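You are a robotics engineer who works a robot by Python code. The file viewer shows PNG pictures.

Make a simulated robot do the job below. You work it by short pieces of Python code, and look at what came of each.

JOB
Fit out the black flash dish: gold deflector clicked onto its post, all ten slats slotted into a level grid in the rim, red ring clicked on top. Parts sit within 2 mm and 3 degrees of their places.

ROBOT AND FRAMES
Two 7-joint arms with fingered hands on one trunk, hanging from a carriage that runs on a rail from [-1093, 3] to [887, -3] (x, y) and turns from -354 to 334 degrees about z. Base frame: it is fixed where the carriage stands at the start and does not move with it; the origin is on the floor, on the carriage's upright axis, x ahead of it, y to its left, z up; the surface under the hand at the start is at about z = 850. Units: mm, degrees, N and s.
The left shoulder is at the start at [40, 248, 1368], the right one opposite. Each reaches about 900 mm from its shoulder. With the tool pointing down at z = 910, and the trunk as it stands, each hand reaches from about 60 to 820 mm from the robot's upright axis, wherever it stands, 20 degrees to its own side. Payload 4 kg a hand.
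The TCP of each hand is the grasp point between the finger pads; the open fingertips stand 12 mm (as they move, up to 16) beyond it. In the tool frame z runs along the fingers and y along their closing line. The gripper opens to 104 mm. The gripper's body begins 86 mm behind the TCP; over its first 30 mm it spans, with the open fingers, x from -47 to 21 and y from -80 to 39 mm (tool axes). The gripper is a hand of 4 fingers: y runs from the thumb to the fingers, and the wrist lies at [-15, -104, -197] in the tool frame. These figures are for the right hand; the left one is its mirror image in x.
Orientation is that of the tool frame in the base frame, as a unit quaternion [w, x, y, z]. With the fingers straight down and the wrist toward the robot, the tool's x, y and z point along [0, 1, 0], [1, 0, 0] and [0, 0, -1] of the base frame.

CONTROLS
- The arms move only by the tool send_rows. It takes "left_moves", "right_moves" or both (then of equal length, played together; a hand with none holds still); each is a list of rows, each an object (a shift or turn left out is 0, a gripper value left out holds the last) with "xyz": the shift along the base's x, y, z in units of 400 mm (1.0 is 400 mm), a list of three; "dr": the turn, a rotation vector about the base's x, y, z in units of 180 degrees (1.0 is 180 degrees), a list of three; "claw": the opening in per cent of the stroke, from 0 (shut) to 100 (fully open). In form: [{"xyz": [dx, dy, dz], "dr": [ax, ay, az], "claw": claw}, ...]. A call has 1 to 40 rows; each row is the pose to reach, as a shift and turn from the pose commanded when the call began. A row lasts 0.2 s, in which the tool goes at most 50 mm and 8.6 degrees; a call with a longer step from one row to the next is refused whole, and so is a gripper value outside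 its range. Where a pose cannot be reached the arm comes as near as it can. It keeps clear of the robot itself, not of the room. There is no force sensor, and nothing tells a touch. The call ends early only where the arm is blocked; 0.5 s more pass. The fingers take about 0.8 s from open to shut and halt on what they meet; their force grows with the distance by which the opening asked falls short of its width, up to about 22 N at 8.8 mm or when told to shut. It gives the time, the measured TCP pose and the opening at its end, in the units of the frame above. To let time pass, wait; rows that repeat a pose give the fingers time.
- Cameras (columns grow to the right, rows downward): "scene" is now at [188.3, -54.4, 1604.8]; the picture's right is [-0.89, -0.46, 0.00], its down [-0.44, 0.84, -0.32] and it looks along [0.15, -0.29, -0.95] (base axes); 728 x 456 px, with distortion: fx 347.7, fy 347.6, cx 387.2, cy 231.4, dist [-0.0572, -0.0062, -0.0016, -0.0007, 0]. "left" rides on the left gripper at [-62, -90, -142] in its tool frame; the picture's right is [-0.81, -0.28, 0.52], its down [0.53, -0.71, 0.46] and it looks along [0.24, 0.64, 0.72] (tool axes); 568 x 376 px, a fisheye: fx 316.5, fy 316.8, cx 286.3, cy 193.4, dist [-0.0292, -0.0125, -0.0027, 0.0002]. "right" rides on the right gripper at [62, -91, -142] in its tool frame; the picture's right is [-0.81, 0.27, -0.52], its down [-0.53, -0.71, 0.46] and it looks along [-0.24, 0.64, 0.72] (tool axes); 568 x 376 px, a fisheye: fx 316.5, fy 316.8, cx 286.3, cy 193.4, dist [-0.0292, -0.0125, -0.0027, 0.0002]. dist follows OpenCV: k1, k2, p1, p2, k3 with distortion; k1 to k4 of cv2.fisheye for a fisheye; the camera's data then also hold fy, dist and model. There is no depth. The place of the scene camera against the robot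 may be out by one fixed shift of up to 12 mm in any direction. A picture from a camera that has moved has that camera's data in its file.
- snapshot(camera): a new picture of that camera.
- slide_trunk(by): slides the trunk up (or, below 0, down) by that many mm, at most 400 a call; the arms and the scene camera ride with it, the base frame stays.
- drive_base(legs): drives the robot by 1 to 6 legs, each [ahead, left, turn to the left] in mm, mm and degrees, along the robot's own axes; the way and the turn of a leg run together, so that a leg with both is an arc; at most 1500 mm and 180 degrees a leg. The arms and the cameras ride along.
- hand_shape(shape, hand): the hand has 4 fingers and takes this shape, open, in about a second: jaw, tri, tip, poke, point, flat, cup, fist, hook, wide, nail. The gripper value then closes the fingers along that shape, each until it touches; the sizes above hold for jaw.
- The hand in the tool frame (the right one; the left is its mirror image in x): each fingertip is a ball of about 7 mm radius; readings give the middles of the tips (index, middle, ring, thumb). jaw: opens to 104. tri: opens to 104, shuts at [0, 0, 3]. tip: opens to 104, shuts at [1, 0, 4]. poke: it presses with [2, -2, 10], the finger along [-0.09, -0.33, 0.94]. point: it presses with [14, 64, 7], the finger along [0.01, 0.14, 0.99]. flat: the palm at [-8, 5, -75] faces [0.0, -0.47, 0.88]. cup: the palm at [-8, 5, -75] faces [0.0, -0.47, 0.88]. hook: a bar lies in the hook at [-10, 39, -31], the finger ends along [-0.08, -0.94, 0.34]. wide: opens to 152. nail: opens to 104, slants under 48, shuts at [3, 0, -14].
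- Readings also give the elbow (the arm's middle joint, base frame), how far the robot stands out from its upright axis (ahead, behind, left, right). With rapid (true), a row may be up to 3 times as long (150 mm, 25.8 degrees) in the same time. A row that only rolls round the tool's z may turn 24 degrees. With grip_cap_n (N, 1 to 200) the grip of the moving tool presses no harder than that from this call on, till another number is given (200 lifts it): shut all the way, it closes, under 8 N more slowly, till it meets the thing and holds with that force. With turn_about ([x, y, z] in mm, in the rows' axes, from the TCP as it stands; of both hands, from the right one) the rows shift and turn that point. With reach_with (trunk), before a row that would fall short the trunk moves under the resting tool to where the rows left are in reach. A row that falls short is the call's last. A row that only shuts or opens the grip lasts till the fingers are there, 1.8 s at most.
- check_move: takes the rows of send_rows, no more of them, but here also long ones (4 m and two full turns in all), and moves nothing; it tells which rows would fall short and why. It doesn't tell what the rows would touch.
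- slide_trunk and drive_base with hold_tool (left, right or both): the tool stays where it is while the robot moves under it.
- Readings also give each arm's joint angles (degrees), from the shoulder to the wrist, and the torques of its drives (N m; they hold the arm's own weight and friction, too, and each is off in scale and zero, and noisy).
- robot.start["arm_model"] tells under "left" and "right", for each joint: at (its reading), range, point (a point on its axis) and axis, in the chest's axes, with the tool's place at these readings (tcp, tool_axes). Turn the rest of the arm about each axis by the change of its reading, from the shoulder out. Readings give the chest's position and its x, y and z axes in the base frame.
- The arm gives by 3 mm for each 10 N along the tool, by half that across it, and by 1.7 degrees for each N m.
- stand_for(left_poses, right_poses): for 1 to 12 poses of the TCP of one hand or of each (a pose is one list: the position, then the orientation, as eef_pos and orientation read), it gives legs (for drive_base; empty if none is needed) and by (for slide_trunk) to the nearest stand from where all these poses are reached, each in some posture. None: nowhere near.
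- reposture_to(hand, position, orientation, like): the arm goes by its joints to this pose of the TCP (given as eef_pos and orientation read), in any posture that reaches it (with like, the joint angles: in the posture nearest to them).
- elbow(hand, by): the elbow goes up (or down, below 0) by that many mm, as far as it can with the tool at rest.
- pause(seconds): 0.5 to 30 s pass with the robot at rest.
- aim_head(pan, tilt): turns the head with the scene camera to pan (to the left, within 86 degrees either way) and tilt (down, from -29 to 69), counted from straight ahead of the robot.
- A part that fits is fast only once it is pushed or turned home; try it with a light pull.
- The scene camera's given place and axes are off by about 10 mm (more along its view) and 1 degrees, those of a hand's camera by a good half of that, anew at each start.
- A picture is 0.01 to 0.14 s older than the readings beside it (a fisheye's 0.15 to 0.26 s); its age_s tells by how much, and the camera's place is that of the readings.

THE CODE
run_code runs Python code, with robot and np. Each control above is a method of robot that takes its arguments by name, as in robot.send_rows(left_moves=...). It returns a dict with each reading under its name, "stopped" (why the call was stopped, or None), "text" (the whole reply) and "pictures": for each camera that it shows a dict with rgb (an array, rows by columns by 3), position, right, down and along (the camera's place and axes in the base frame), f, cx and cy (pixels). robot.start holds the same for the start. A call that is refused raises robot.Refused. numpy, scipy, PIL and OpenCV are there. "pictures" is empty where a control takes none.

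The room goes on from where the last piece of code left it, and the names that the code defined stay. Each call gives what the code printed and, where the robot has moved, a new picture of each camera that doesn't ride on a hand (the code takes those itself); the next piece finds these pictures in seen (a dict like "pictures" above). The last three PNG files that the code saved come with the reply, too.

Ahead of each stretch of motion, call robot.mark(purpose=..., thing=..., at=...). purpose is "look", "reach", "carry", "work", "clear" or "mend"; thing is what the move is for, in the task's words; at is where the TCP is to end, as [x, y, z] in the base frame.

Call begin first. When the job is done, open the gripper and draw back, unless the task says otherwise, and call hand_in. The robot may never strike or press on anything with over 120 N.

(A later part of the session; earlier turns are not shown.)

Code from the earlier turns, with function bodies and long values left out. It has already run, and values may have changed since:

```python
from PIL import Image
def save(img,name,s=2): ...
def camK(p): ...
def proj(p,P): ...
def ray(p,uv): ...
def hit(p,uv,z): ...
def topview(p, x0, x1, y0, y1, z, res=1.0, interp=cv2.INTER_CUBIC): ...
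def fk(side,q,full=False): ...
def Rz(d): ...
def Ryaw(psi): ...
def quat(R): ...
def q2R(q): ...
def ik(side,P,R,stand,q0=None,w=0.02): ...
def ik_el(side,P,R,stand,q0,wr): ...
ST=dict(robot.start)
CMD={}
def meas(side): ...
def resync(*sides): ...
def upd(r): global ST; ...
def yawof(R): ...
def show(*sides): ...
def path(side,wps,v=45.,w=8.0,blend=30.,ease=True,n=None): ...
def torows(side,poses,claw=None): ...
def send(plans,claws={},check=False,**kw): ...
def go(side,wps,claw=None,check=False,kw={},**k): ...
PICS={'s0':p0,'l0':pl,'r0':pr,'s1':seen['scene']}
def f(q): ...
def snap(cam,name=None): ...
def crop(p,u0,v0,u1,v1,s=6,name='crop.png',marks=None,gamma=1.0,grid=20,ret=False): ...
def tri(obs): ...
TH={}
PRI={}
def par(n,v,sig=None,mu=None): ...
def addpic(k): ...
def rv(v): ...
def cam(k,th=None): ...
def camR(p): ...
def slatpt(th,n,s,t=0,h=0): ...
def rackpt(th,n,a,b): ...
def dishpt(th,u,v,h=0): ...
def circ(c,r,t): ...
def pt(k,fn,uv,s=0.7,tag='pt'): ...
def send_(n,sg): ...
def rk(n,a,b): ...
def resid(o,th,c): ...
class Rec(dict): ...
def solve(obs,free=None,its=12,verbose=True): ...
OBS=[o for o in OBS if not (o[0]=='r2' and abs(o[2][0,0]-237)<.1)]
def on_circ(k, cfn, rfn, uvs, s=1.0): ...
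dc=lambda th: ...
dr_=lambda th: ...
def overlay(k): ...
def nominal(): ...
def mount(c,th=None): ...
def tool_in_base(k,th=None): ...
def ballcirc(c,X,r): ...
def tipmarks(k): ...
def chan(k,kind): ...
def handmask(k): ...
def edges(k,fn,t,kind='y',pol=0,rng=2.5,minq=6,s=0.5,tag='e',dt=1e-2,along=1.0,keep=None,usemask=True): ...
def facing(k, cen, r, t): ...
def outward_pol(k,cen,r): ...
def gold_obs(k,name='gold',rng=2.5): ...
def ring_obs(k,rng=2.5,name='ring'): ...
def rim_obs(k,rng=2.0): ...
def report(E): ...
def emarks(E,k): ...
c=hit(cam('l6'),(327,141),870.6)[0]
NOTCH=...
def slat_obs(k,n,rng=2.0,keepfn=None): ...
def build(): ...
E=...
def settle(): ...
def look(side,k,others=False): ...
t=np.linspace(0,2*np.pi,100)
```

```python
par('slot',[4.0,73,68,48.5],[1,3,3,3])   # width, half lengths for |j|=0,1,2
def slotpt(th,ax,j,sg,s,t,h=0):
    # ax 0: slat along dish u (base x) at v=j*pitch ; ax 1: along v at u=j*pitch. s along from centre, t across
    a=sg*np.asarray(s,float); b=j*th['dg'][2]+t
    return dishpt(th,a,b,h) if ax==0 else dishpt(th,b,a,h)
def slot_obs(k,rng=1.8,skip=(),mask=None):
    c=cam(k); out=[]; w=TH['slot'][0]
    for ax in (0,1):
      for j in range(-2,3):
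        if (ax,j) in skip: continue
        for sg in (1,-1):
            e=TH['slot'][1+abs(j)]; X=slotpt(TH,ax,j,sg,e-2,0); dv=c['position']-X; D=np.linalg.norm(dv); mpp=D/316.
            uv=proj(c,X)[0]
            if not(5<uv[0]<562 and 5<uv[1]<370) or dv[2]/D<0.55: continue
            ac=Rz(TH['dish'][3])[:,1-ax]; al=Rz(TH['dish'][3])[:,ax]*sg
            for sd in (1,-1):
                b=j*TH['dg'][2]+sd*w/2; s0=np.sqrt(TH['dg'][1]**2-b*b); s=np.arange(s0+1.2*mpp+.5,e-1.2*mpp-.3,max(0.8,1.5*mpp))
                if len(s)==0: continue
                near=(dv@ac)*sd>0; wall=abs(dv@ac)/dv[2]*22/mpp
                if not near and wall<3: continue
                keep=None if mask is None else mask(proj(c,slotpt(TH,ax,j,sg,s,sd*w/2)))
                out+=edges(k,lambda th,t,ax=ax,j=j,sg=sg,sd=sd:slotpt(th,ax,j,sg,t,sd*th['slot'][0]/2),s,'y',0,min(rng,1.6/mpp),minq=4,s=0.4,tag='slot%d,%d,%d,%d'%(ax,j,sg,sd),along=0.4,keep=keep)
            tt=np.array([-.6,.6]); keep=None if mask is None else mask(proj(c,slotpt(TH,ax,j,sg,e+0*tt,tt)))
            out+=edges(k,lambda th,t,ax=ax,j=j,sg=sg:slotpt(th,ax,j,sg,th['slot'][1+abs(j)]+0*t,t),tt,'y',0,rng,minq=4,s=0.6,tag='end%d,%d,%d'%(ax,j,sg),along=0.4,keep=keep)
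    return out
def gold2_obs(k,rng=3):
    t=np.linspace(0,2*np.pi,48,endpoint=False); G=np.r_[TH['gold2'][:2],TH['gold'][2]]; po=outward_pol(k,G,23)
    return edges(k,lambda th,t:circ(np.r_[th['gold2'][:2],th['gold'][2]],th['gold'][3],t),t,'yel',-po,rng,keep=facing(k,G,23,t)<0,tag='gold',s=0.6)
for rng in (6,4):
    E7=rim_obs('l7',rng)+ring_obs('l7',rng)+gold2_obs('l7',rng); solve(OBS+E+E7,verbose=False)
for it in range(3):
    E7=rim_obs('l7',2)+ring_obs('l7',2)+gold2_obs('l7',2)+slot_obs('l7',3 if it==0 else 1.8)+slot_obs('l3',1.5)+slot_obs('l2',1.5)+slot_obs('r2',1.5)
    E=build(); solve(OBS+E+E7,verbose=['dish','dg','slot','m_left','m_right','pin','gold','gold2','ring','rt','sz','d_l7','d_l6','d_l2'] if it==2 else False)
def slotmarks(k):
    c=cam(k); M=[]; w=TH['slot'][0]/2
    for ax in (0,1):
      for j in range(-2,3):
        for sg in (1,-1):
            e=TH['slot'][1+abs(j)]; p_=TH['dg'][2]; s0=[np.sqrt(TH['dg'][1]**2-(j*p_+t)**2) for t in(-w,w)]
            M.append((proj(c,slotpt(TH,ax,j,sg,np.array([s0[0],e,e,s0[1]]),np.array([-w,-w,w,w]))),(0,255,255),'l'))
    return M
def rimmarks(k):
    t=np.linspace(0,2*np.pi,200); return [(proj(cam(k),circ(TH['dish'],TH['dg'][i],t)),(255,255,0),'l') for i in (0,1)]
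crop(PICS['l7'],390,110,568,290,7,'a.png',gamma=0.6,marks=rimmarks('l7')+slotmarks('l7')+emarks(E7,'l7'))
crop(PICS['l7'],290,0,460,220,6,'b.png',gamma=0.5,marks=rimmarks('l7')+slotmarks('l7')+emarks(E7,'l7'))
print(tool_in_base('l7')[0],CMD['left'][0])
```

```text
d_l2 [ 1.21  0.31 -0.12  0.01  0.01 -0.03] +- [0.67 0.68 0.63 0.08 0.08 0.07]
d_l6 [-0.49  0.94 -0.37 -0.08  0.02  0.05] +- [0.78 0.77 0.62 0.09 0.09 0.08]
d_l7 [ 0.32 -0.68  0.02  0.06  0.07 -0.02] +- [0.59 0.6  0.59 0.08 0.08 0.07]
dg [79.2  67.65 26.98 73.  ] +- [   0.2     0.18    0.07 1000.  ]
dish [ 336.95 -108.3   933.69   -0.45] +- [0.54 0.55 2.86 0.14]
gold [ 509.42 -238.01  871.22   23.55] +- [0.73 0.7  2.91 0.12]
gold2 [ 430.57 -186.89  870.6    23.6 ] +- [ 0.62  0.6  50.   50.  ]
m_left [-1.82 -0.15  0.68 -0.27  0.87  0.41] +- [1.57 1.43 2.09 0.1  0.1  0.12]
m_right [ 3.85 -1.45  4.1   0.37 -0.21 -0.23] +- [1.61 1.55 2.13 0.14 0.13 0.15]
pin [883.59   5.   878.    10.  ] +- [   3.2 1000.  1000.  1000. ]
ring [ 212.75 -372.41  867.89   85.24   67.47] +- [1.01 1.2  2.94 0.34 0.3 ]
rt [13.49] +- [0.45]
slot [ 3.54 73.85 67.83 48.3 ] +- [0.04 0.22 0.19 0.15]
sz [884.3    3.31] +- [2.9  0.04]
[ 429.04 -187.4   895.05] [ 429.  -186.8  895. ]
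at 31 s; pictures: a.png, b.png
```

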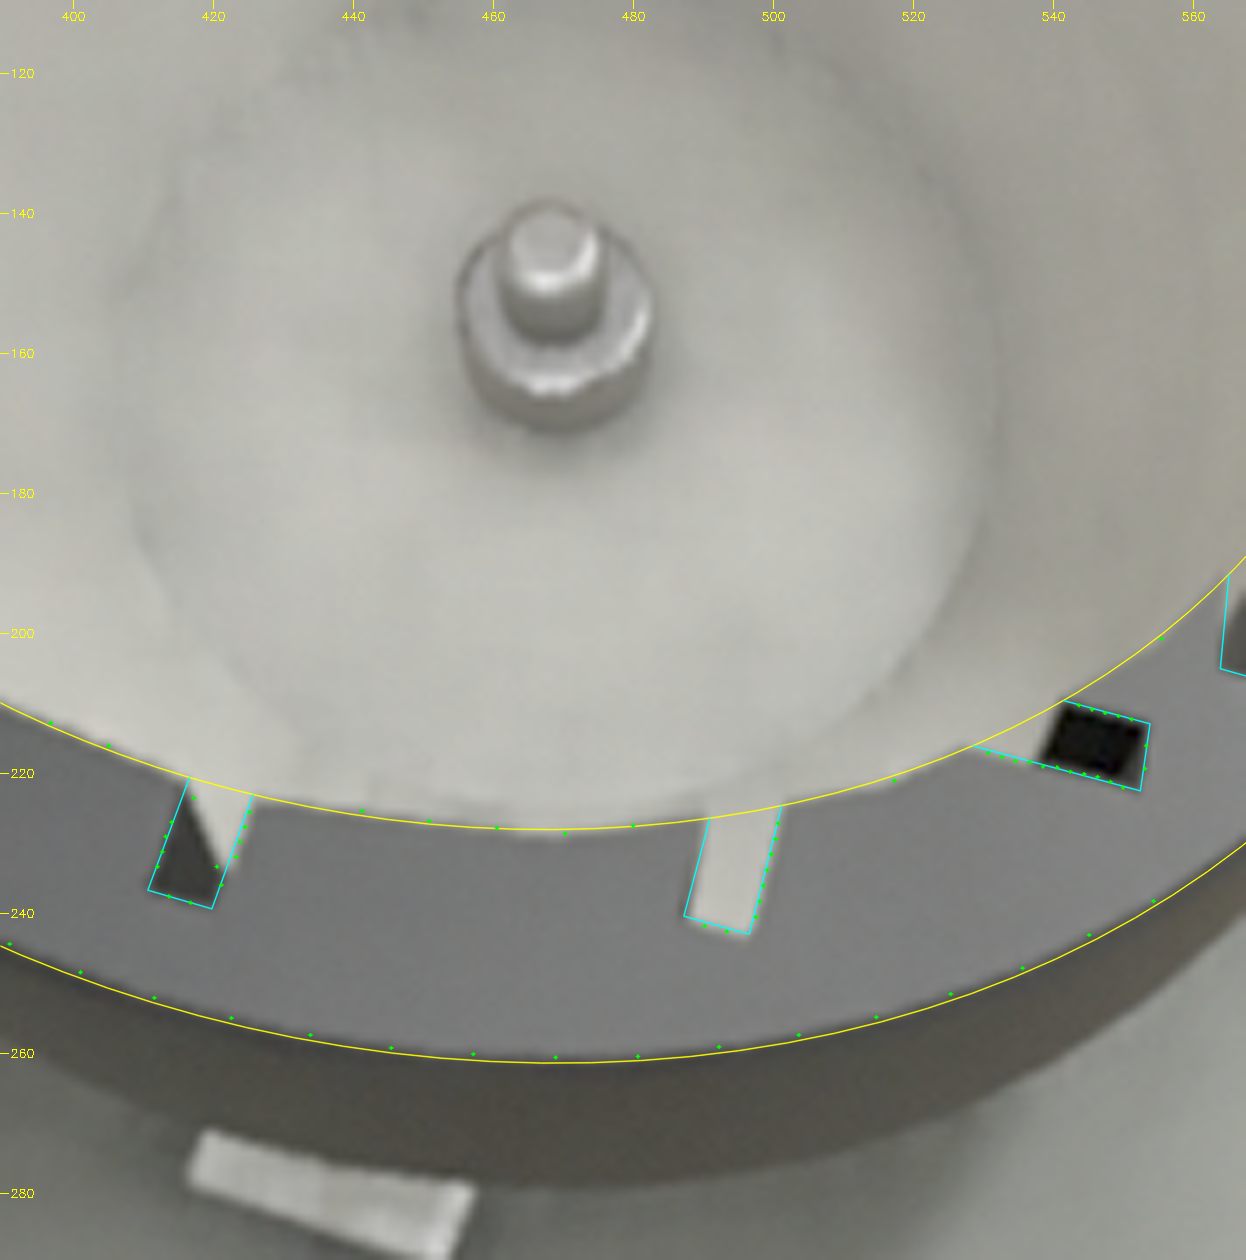

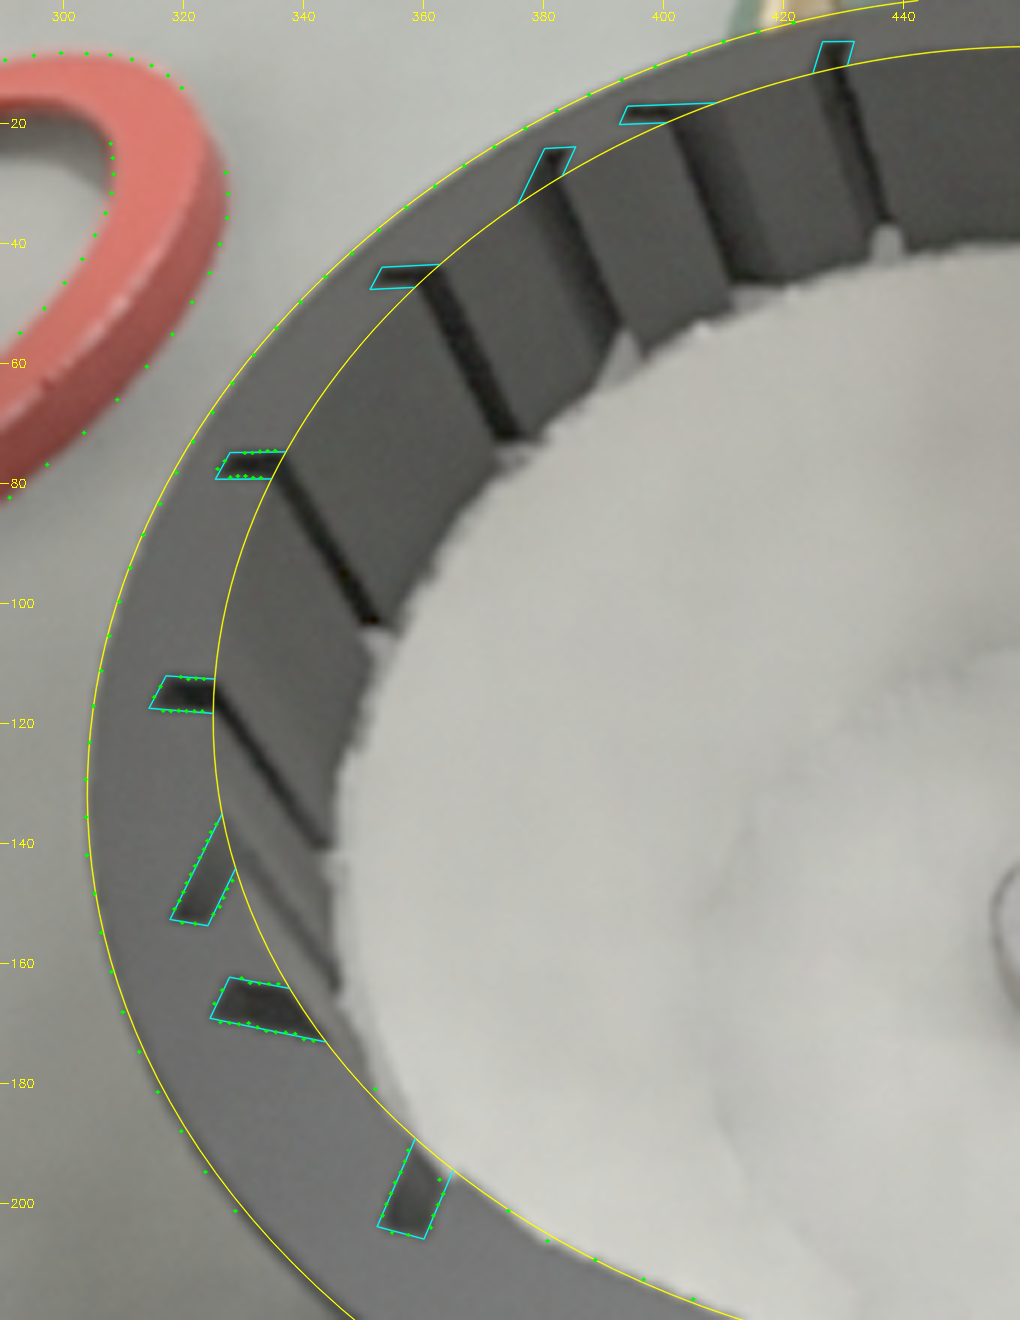

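```python
go('left',[((430.9,-185.8,872.0),None)],v=12); show('left')
P,R_=CMD['left']
send({'left':[(P,R_)]},{'left':0},grip_cap_n=20); settle(); show('left'); print(ST['left_fingertips'])
look('left','l8')
crop(PICS['l8'],200,130,400,376,5,'a.png',gamma=0.7,marks=tipmarks('l8')+[(proj(cam('l8'),circ(np.r_[TH['gold2'][:2],TH['gold'][2]],TH['gold'][3],t)),(0,0,255),'l')])
```

```text
left meas [ 430.5 -185.5  873.3] cmd [ 430.9 -185.8  872. ] yaw -129.99 zaxis(deg) [-0.08 -0.22] w 63.8 q [-32.7, 23.8, -33.6, 98.0, -4.1, -21.3, 4.2] el [702.8, 97.1, 1282.0]
t 31.7 base [334.3, 0.5, -90.7] chest z 1549.4 out [276.0, 288.0, 443.0, 414.0]
left meas [ 430.2 -187.6  875.3] cmd [ 430.9 -185.8  872. ] yaw -129.88 zaxis(deg) [-0.15 -0.07] w 30.6 q [-32.8, 23.9, -33.6, 98.7, -4.1, -21.7, 4.2] el [700.7, 95.5, 1280.2]
t 33.9 base [334.3, 0.5, -90.7] chest z 1549.4 out [276.0, 287.0, 443.0, 414.0]
[[-9.4, 19.9, 3.0], [8.9, 21.6, 2.8], [24.7, -6.4, -64.1], [0.2, -24.2, 2.1]]
at 34 s; pictures: scene, a.png
```

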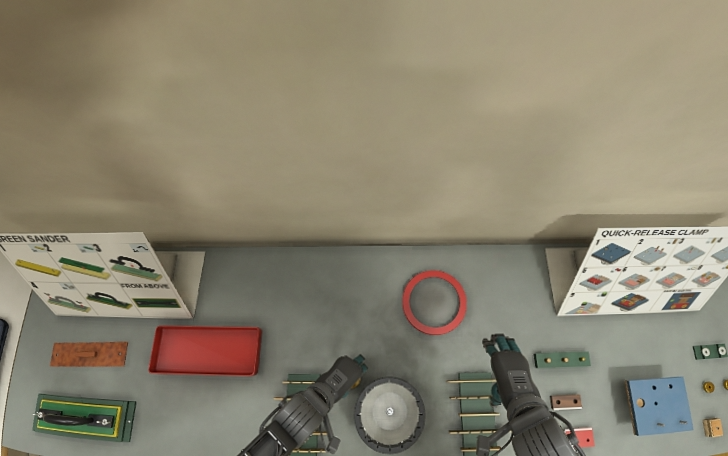

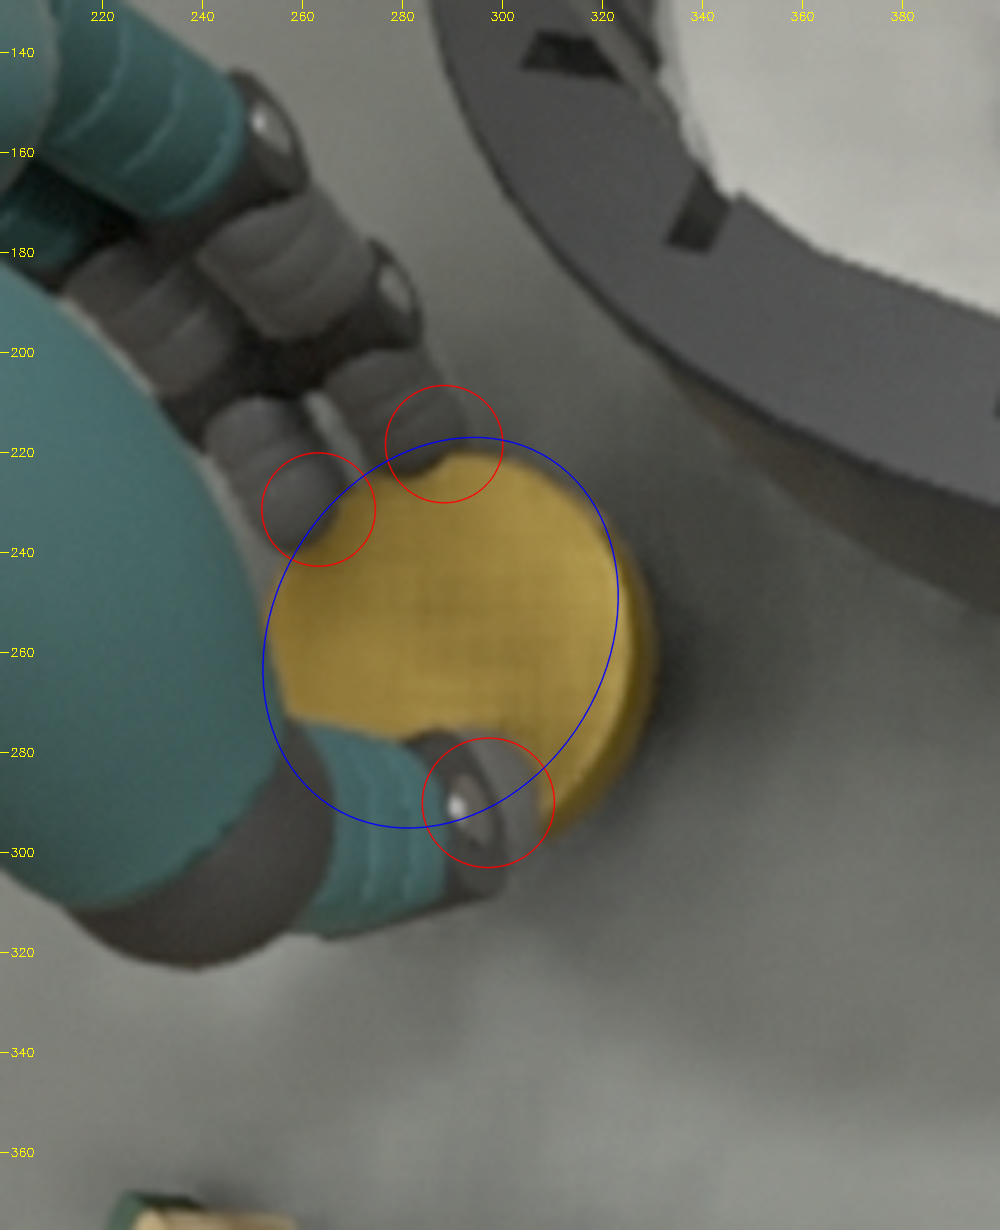

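```python
PRI['d_l8']=(np.zeros(6),np.array([1,1,1,.2,.2,.2]))
for rng in (5,3,2):
    E8=rim_obs('l8',rng)+ring_obs('l8',rng)+(slot_obs('l8') if rng<5 else []); solve(E8,free=['d_l8'],verbose=False)
par('gold3',[430.6,-186.9,871.2,23.55],[20,20,1.0,.05])
for it in range(2):
    t=np.linspace(0,2*np.pi,72,endpoint=False); G=TH['gold3']; po=outward_pol('l8',G,23); uv=proj(cam('l8'),circ(G,G[3],t))
    g=edges('l8',lambda th,t:circ(th['gold3'],th['gold3'][3],t),t,'yel',-po,5,keep=(uv[:,0]>292)&(uv[:,1]<240),usemask=False,tag='g')
    g+=edges('l8',lambda th,t:circ(th['gold3'],th['gold3'][3],t),t,'y',-po,4,keep=(uv[:,0]>310)&(uv[:,1]>245)&(uv[:,1]<285),usemask=False,tag='g')
    solve(g,free=['gold3'],verbose=it==1)
T,A=tool_in_base('l8'); print('tool',T,'disc in tool',A.T@(TH['gold3'][:3]-T), TH['d_l8'])
for x in PICS['l8']['tips']:
    X=T+A@np.array(x); print(X, 'radial',np.hypot(*(X-TH['gold3'][:3])[:2]),'above top',X[2]-TH['gold3'][2])
crop(PICS['l8'],200,0,568,376,3,'a.png',gamma=0.7,marks=rimmarks('l8')+slotmarks('l8')+emarks(g,'l8')+[(proj(cam('l8'),circ(TH['gold3'],TH['gold3'][3],t)),(0,0,255),'l')])
crop(PICS['l7'],235,165,305,230,14,'b.png',gamma=0.6,marks=tipmarks('l7'),grid=10)
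crop(PICS['l8'],235,190,335,310,9,'c.png',gamma=0.6,grid=10)
```

```text
gold3 [ 433.09 -183.15  873.13   23.58] +- [0.2  0.55 0.92 0.05]
tool [ 429.47 -186.98  875.73] disc in tool [ 0.31 -5.28  2.58] [-0.44 -0.19  1.48  0.17 -0.04 -0.06]
[ 409.47 -196.2   872.82] radial 26.984069042141954 above top -0.3102763463236897
[ 422.4  -209.26  873.01] radial 28.215240394705177 above top -0.11580947220488724
[ 452.72 -197.77  939.78] radial 24.477416851517685 above top 66.65378115036538
[ 445.17 -168.57  873.52] radial 18.927142769216527 above top 0.3959382473938149
at 34 s; pictures: a.png, b.png, c.png
```

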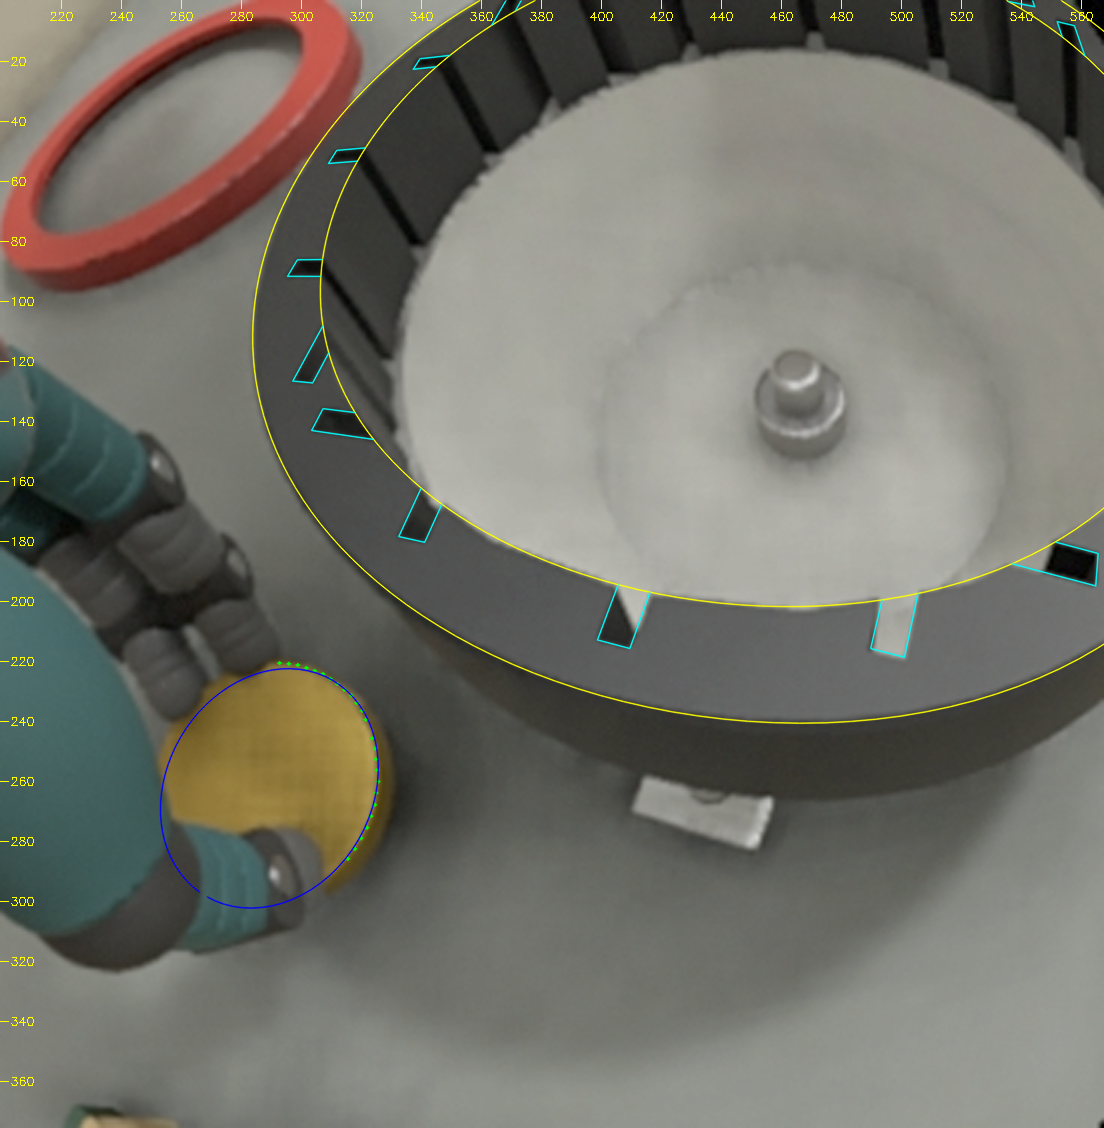

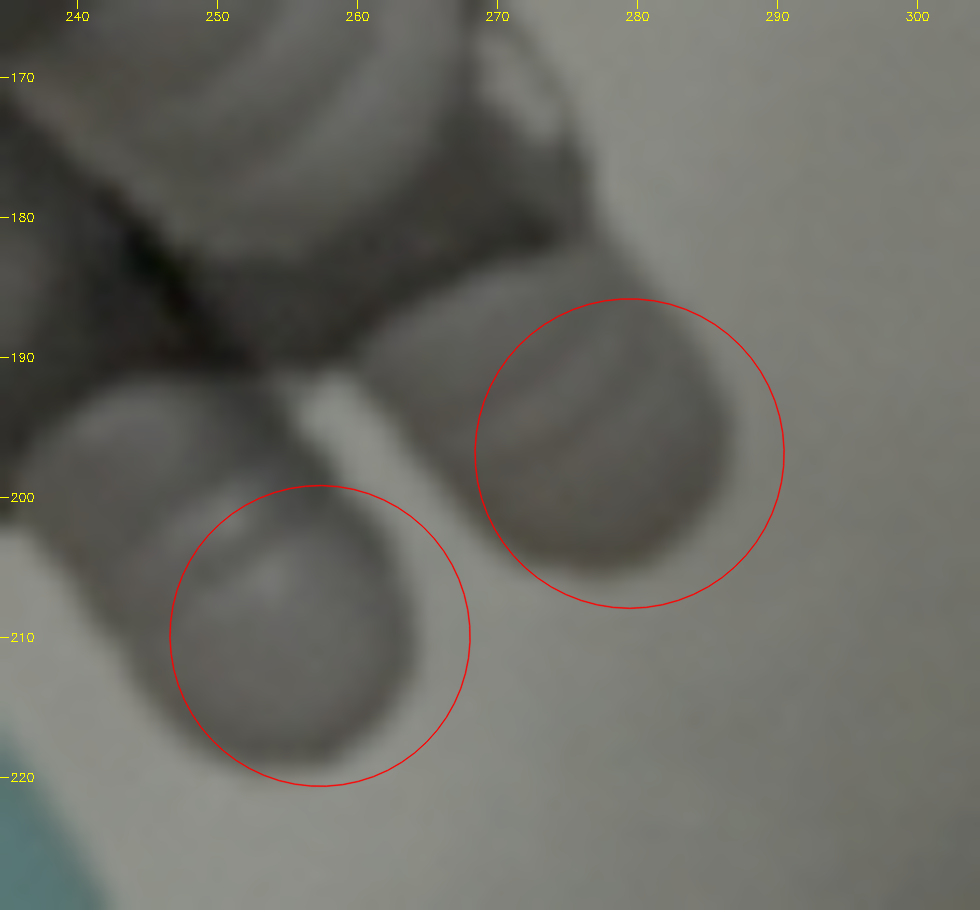

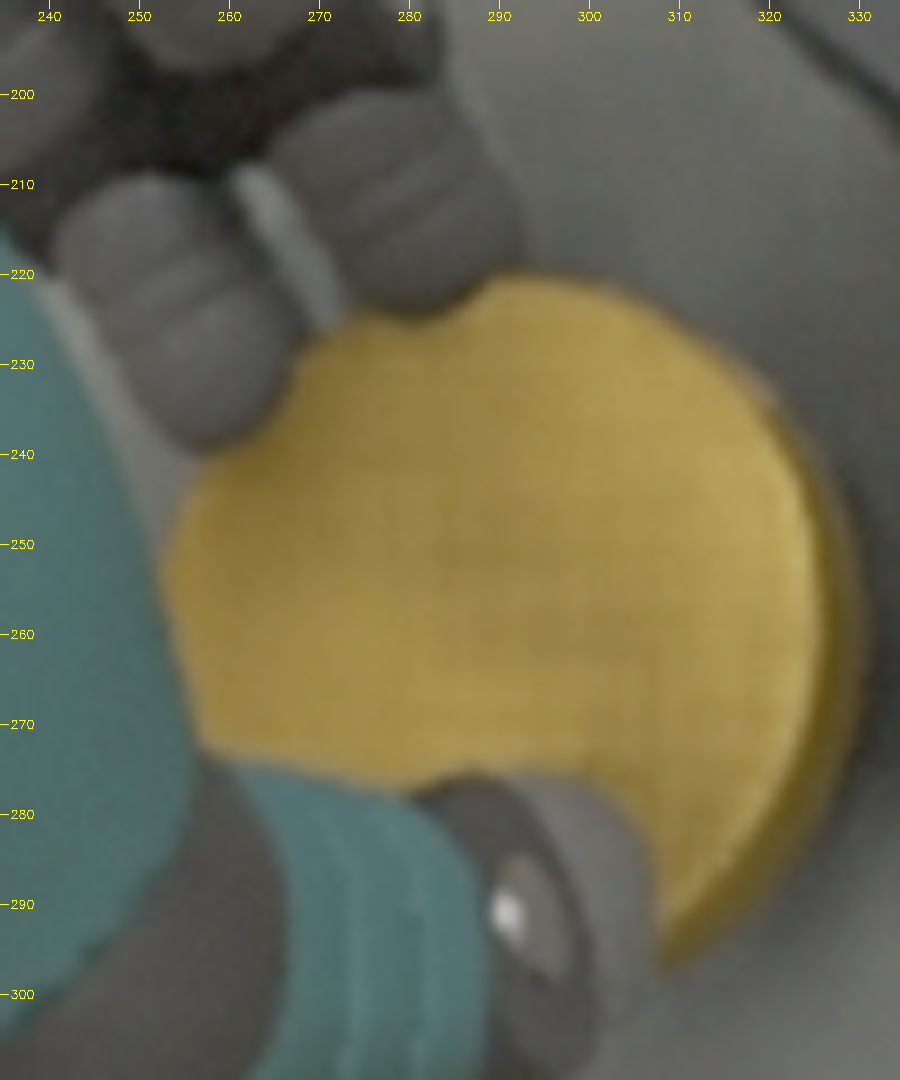

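```python
robot.mark(purpose='mend',thing='gold deflector',at=[431.5,-185.5,866])
P,R_=CMD['left']
send({'left':[(P+[0,0,5],R_),(P+[0,0,7],R_),(P+[0,0,7],R_)]},{'left':[34,62,62]}); settle(); show('left')
look('left','l9')
for rng in (4,2):
    E9=rim_obs('l9',rng)+ring_obs('l9',rng)+slot_obs('l9'); solve(E9,free=['d_l9'],verbose=False)
par('gold4',[431.6,-185.9,871.2,23.55],[20,20,.05,.05])
for it in range(2):
    t=np.linspace(0,2*np.pi,72,endpoint=False); G=TH['gold4']; po=outward_pol('l9',G,23); uv=proj(cam('l9'),circ(G,G[3],t))
    g=edges('l9',lambda th,t:circ(th['gold4'],th['gold4'][3],t),t,'yel',-po,5,keep=(facing('l9',G,23,t)<0.05)&(uv[:,0]>262),usemask=False,tag='g')
    solve(g,free=['gold4'],verbose=it==1)
print(tool_in_base('l9')[0],CMD['left'][0])
crop(PICS['l9'],220,160,350,340,6,'a.png',gamma=0.7,marks=tipmarks('l9')+emarks(g,'l9')+[(proj(cam('l9'),circ(TH['gold4'],TH['gold4'][3],t)),(0,0,255),'l')])
```

```text
left meas [ 432.1 -186.2  878.8] cmd [ 430.9 -185.8  879. ] yaw -129.99 zaxis(deg) [-0.08 -0.22] w 62.8 q [-33.3, 24.4, -33.4, 99.7, -4.0, -22.1, 4.3] el [706.3, 97.5, 1283.6]
t 35.5 base [334.3, 0.5, -90.7] chest z 1549.3 out [276.0, 287.0, 446.0, 414.0]
gold4 [ 432.99 -184.21  871.19   23.46] +- [0.09 0.14 0.05 0.05]
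[ 431.35 -186.06  879.42] [ 430.9 -185.8  879. ]
at 36 s; pictures: scene, a.png
```

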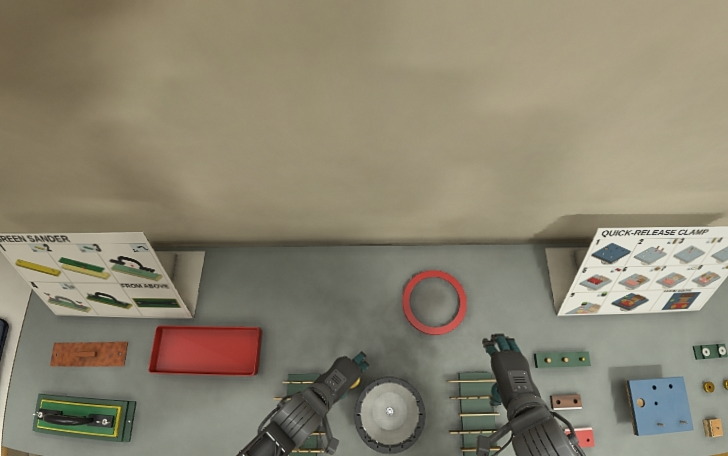

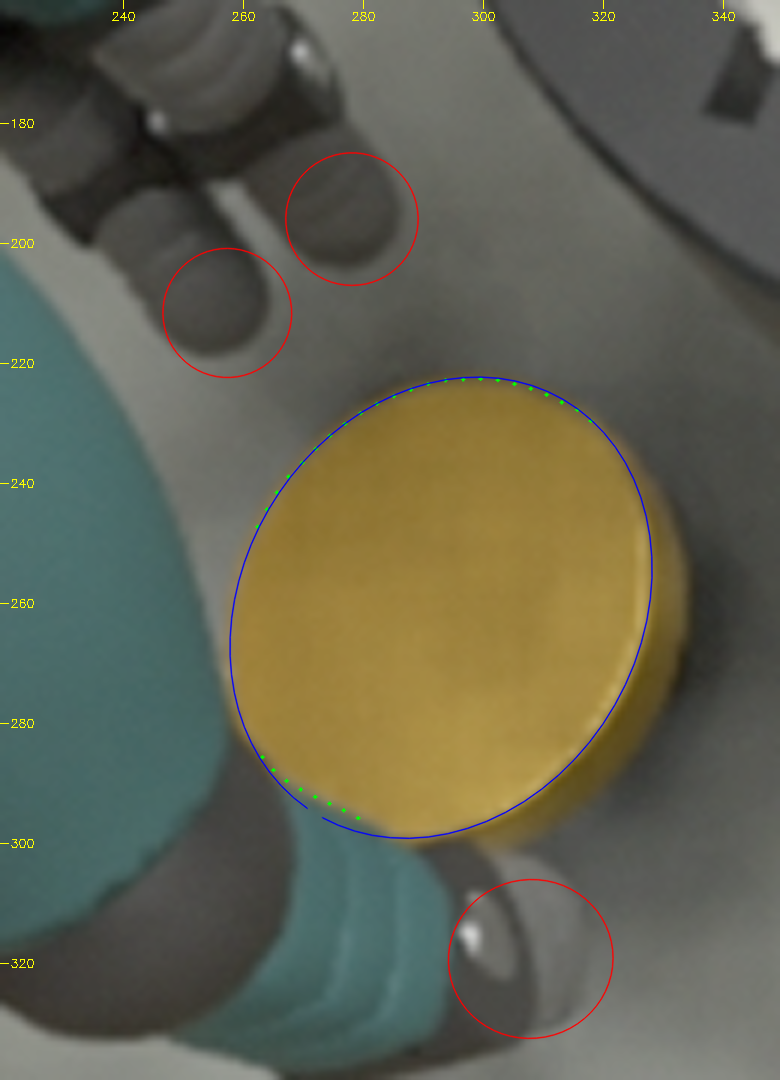

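```python
go('left',[((433.0,-183.5,865.0),None)],v=8); show('left')
P,R_=CMD['left']
send({'left':[(P,R_)]},{'left':0},grip_cap_n=20); settle(); show('left'); print(ST['left_fingertips'])
look('left','l10')
crop(PICS['l10'],220,160,350,340,6,'a.png',gamma=0.7,marks=tipmarks('l10'))
```

```text
left meas [ 434.1 -183.5  863.2] cmd [ 433.  -183.5  865. ] yaw -129.99 zaxis(deg) [-0.08 -0.22] w 62.8 q [-32.4, 23.7, -33.6, 96.3, -4.1, -19.8, 4.2] el [699.1, 97.2, 1277.6]
t 36.5 base [334.4, 0.5, -90.7] chest z 1549.3 out [276.0, 287.0, 442.0, 414.0]
left meas [ 434.9 -184.2  865.8] cmd [ 433.  -183.5  865. ] yaw -129.99 zaxis(deg) [-0.08 -0.22] w 37.6 q [-32.5, 23.7, -33.6, 96.4, -4.1, -19.9, 4.2] el [699.1, 97.2, 1277.6]
t 38.7 base [334.3, 0.5, -90.7] chest z 1549.4 out [276.0, 287.0, 442.0, 414.0]
[[-8.1, 26.8, 4.5], [9.2, 26.3, 4.3], [24.7, -6.1, -64.0], [0.5, -29.3, 2.8]]
at 39 s; pictures: scene, a.png
```

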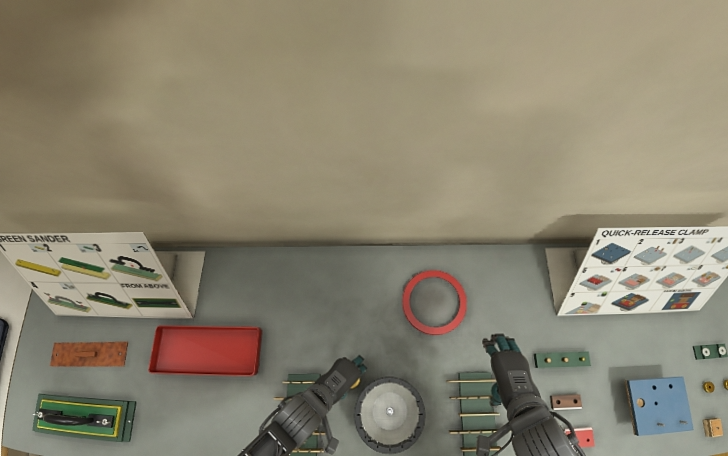

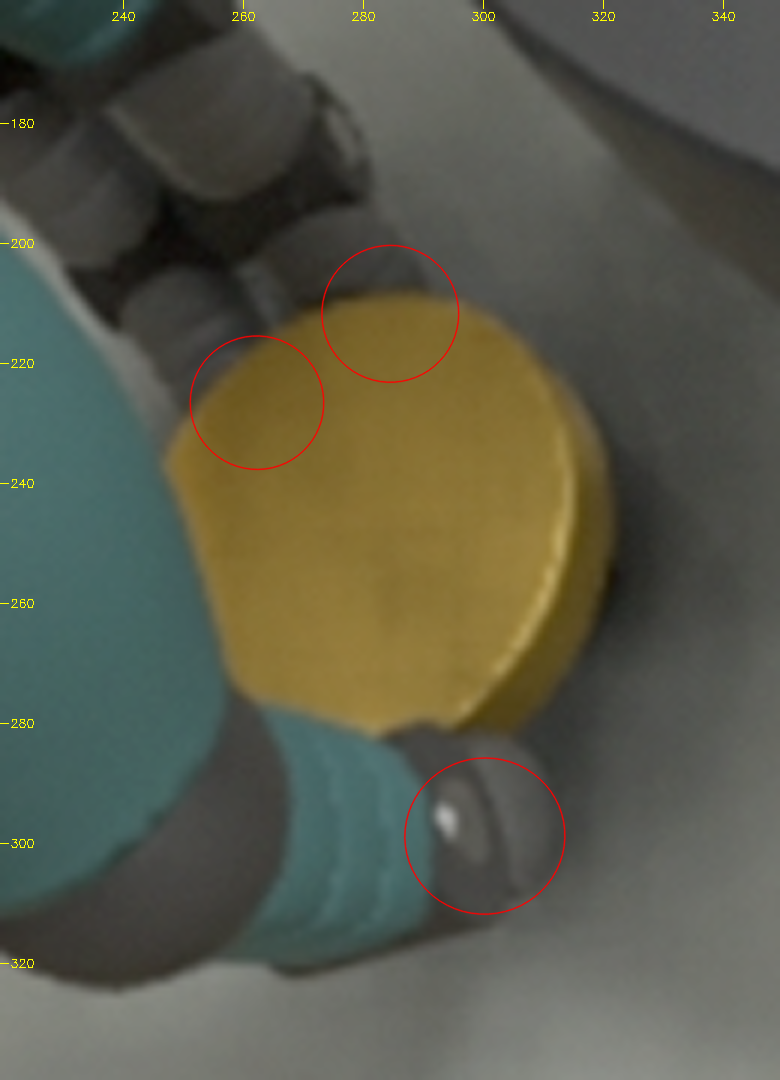

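```python
def locate(k,rngs=(5,3,1.8),extra=None,mask=None,skip=(),ring=True):
    for rng in rngs:
        Ek=rim_obs(k,rng)+(ring_obs(k,rng) if ring else [])+(slot_obs(k,skip=skip,mask=mask) if rng<4 else [])+(extra(rng) if extra else [])
        solve(Ek,free=['d_'+k],verbose=False,its=6)
    return Ek
locate('l10')
par('gold5',[433.5,-184,871,23.5]); TH['gt'][:]=8
def disc_obs(k,n,rng,keepf=None,zname='gold'):
    t=np.linspace(0,2*np.pi,72,endpoint=False); cen=lambda th:np.r_[th[n][:2],th[zname][2]]; G=cen(TH); po=outward_pol(k,G,23); f=facing(k,G,23.5,t)
    uv=proj(cam(k),circ(G,23.5,t)); kp=np.ones(len(t),bool) if keepf is None else keepf(uv)
    o=edges(k,lambda th,t:circ(cen(th),th['gold'][3],t),t,'yel',-po,rng,keep=(f<-0.03)&kp,usemask=keepf is None,tag='gt',s=0.6)
    o+=edges(k,lambda th,t:circ(cen(th)-[0,0,th['gt'][0]],th['gold'][3],t),t,'yel',-po,rng,keep=(f>0.2)&kp,usemask=keepf is None,tag='gb',s=0.8,minq=3)
    return o
kf10=lambda uv:((uv[:,0]>252)&(uv[:,1]<240))|((uv[:,0]>300)&(uv[:,1]<272))
kf9=lambda uv:((uv[:,0]>262)&(uv[:,1]<250))|((uv[:,0]>305)&(uv[:,1]<290))
for rng in (4,2):
    g=disc_obs('l10','gold5',rng,kf10)+disc_obs('l9','gold4',rng,kf9)+disc_obs('l7','gold2',rng)+disc_obs('l6','gold2',rng); solve(g,free=['gold5','gold4','gt'],verbose=rng==2)
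report(g)
T,A=tool_in_base('l10'); print('tool',T,'disc top centre in tool',A.T@(np.r_[TH['gold5'][:2],TH['gold'][2]]-T))
t=np.linspace(0,2*np.pi,100); G=np.r_[TH['gold5'][:2],TH['gold'][2]]
crop(PICS['l10'],220,160,350,340,6,'a.png',gamma=0.7,marks=emarks(g,'l10')+[(proj(cam('l10'),circ(G-[0,0,h],TH['gold'][3],t)),(0,0,255),'l') for h in (0,TH['gt'][0])])
ims=[]
for k in ('l7','l10'):
    c=cam(k); u,v=proj(c,np.r_[TH['dish'][:2],878])[0].astype(int)
    ims.append(crop(PICS[k],u-25,v-28,u+25,v+28,12,ret=True,grid=10,marks=[(proj(c,circ(np.r_[TH['dish'][:2],z],r,t)),col,'l') for z,r,col in ((885,4,(255,0,0)),(875,5,(255,0,0)),(875,9,(0,0,255)),(865,9,(0,0,255)))]))
Image.fromarray(np.hstack(ims)).save('b.png')
```

```text
gold4 [ 433.33 -184.26  871.2    23.55] +- [0.11 0.12 0.05 0.05]
gold5 [ 433.43 -184.09  871.     23.5 ] +- [   0.1     0.13 1000.   1000.  ]
gt [8.02] +- [0.16]
l10 gt 19 mean -0.01 sd 0.12 | l10 gb 13 mean -0.02 sd 0.20 | l9 gt 21 mean -0.01 sd 0.12 | l9 gb 15 mean -0.07 sd 0.17 | l7 gt 27 mean 0.05 sd 0.11 | l7 gb 14 mean -0.04 sd 0.18 | l6 gt 38 mean -0.10 sd 0.08 | l6 gb 24 mean 0.09 sd 0.17 | 
tool [ 433.67 -183.57  865.06] disc top centre in tool [ 0.14  0.57 -6.16]
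at 39 s; pictures: a.png, b.png
```

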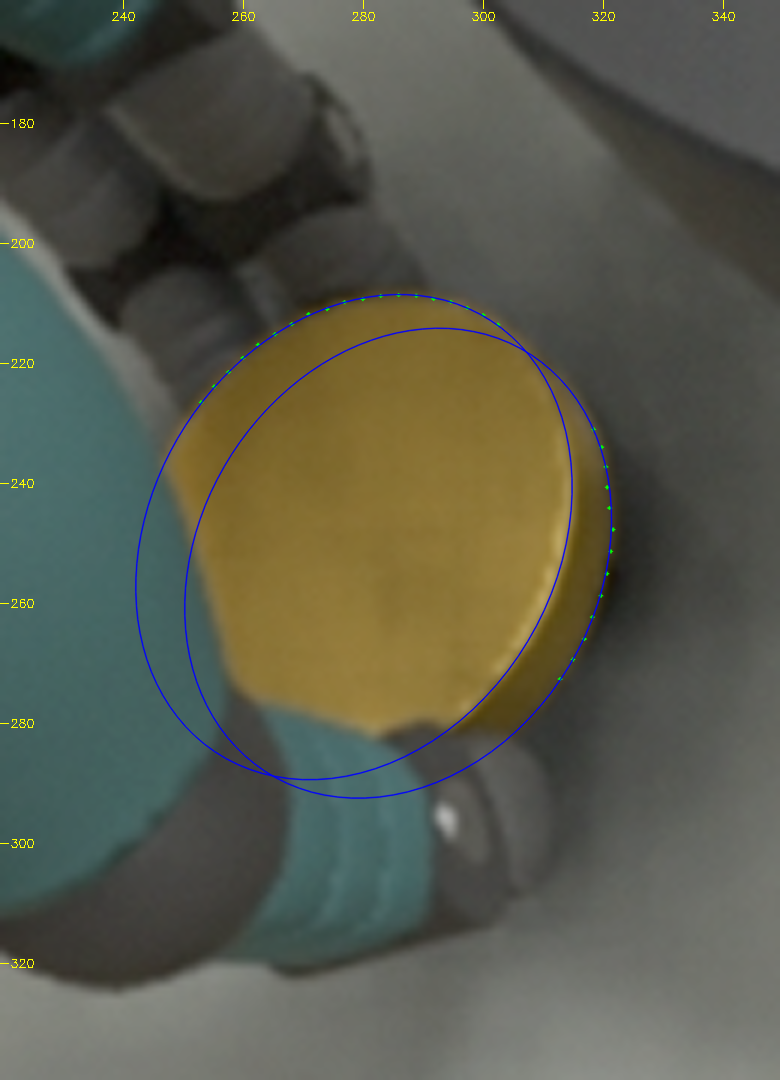

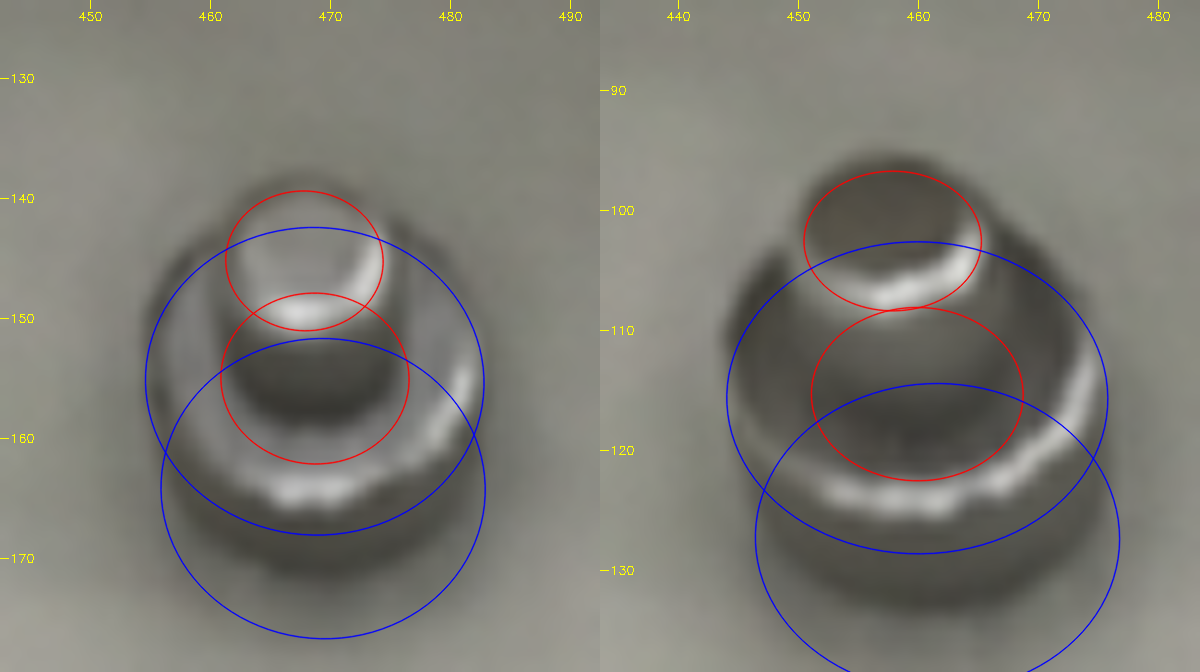

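```python
robot.mark(purpose='carry',thing='gold deflector',at=[337,-108,888])
DISC_C=cam('l10')['Rc']@(np.r_[TH['gold5'][:2],TH['gold'][2]]-cam('l10')['position'])
go('left',[((433,-183.5,975),None),((336.8,-107.8,975),None),((336.8,-107.8,905),None)],v=35,blend=25); settle(); show('left'); print(ST['left_fingertips'])
look('left','l11'); snap('right','r11'); addpic('r11')
E11=locate('l11')
c=cam('l11'); G=c['position']+c['Rc'].T@DISC_C; print('disc',G,'dish',TH['dish'],'tool',tool_in_base('l11')[0])
t=np.linspace(0,2*np.pi,100)
crop(PICS['l11'],150,60,470,376,3,'a.png',gamma=0.7,marks=rimmarks('l11')+slotmarks('l11')+emarks(E11,'l11')+[(proj(c,circ(G-[0,0,h],TH['gold'][3],t)),(0,0,255),'l') for h in (0,TH['gt'][0])])
save(PICS['l11']['rgb'],'b.png',2)
```

```text
left meas [ 337.  -106.4  904.8] cmd [ 336.8 -107.8  905. ] yaw -129.99 zaxis(deg) [-0.08 -0.22] w 37.6 q [-44.1, 11.4, -36.3, 101.3, -28.2, -23.5, 11.6] el [630.8, 161.7, 1302.0]
t 41.7 base [334.3, 0.5, -90.7] chest z 1549.6 out [276.0, 287.0, 365.0, 414.0]
[[-8.1, 26.8, 4.5], [9.2, 26.3, 4.3], [25.3, -3.7, -65.1], [-0.2, -27.4, 3.1]]
disc [ 337.42 -107.65  912.1 ] dish [ 336.95 -108.3   933.69   -0.45] tool [ 337.7  -107.15  905.94]
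at 42 s; pictures: scene, a.png, b.png
```

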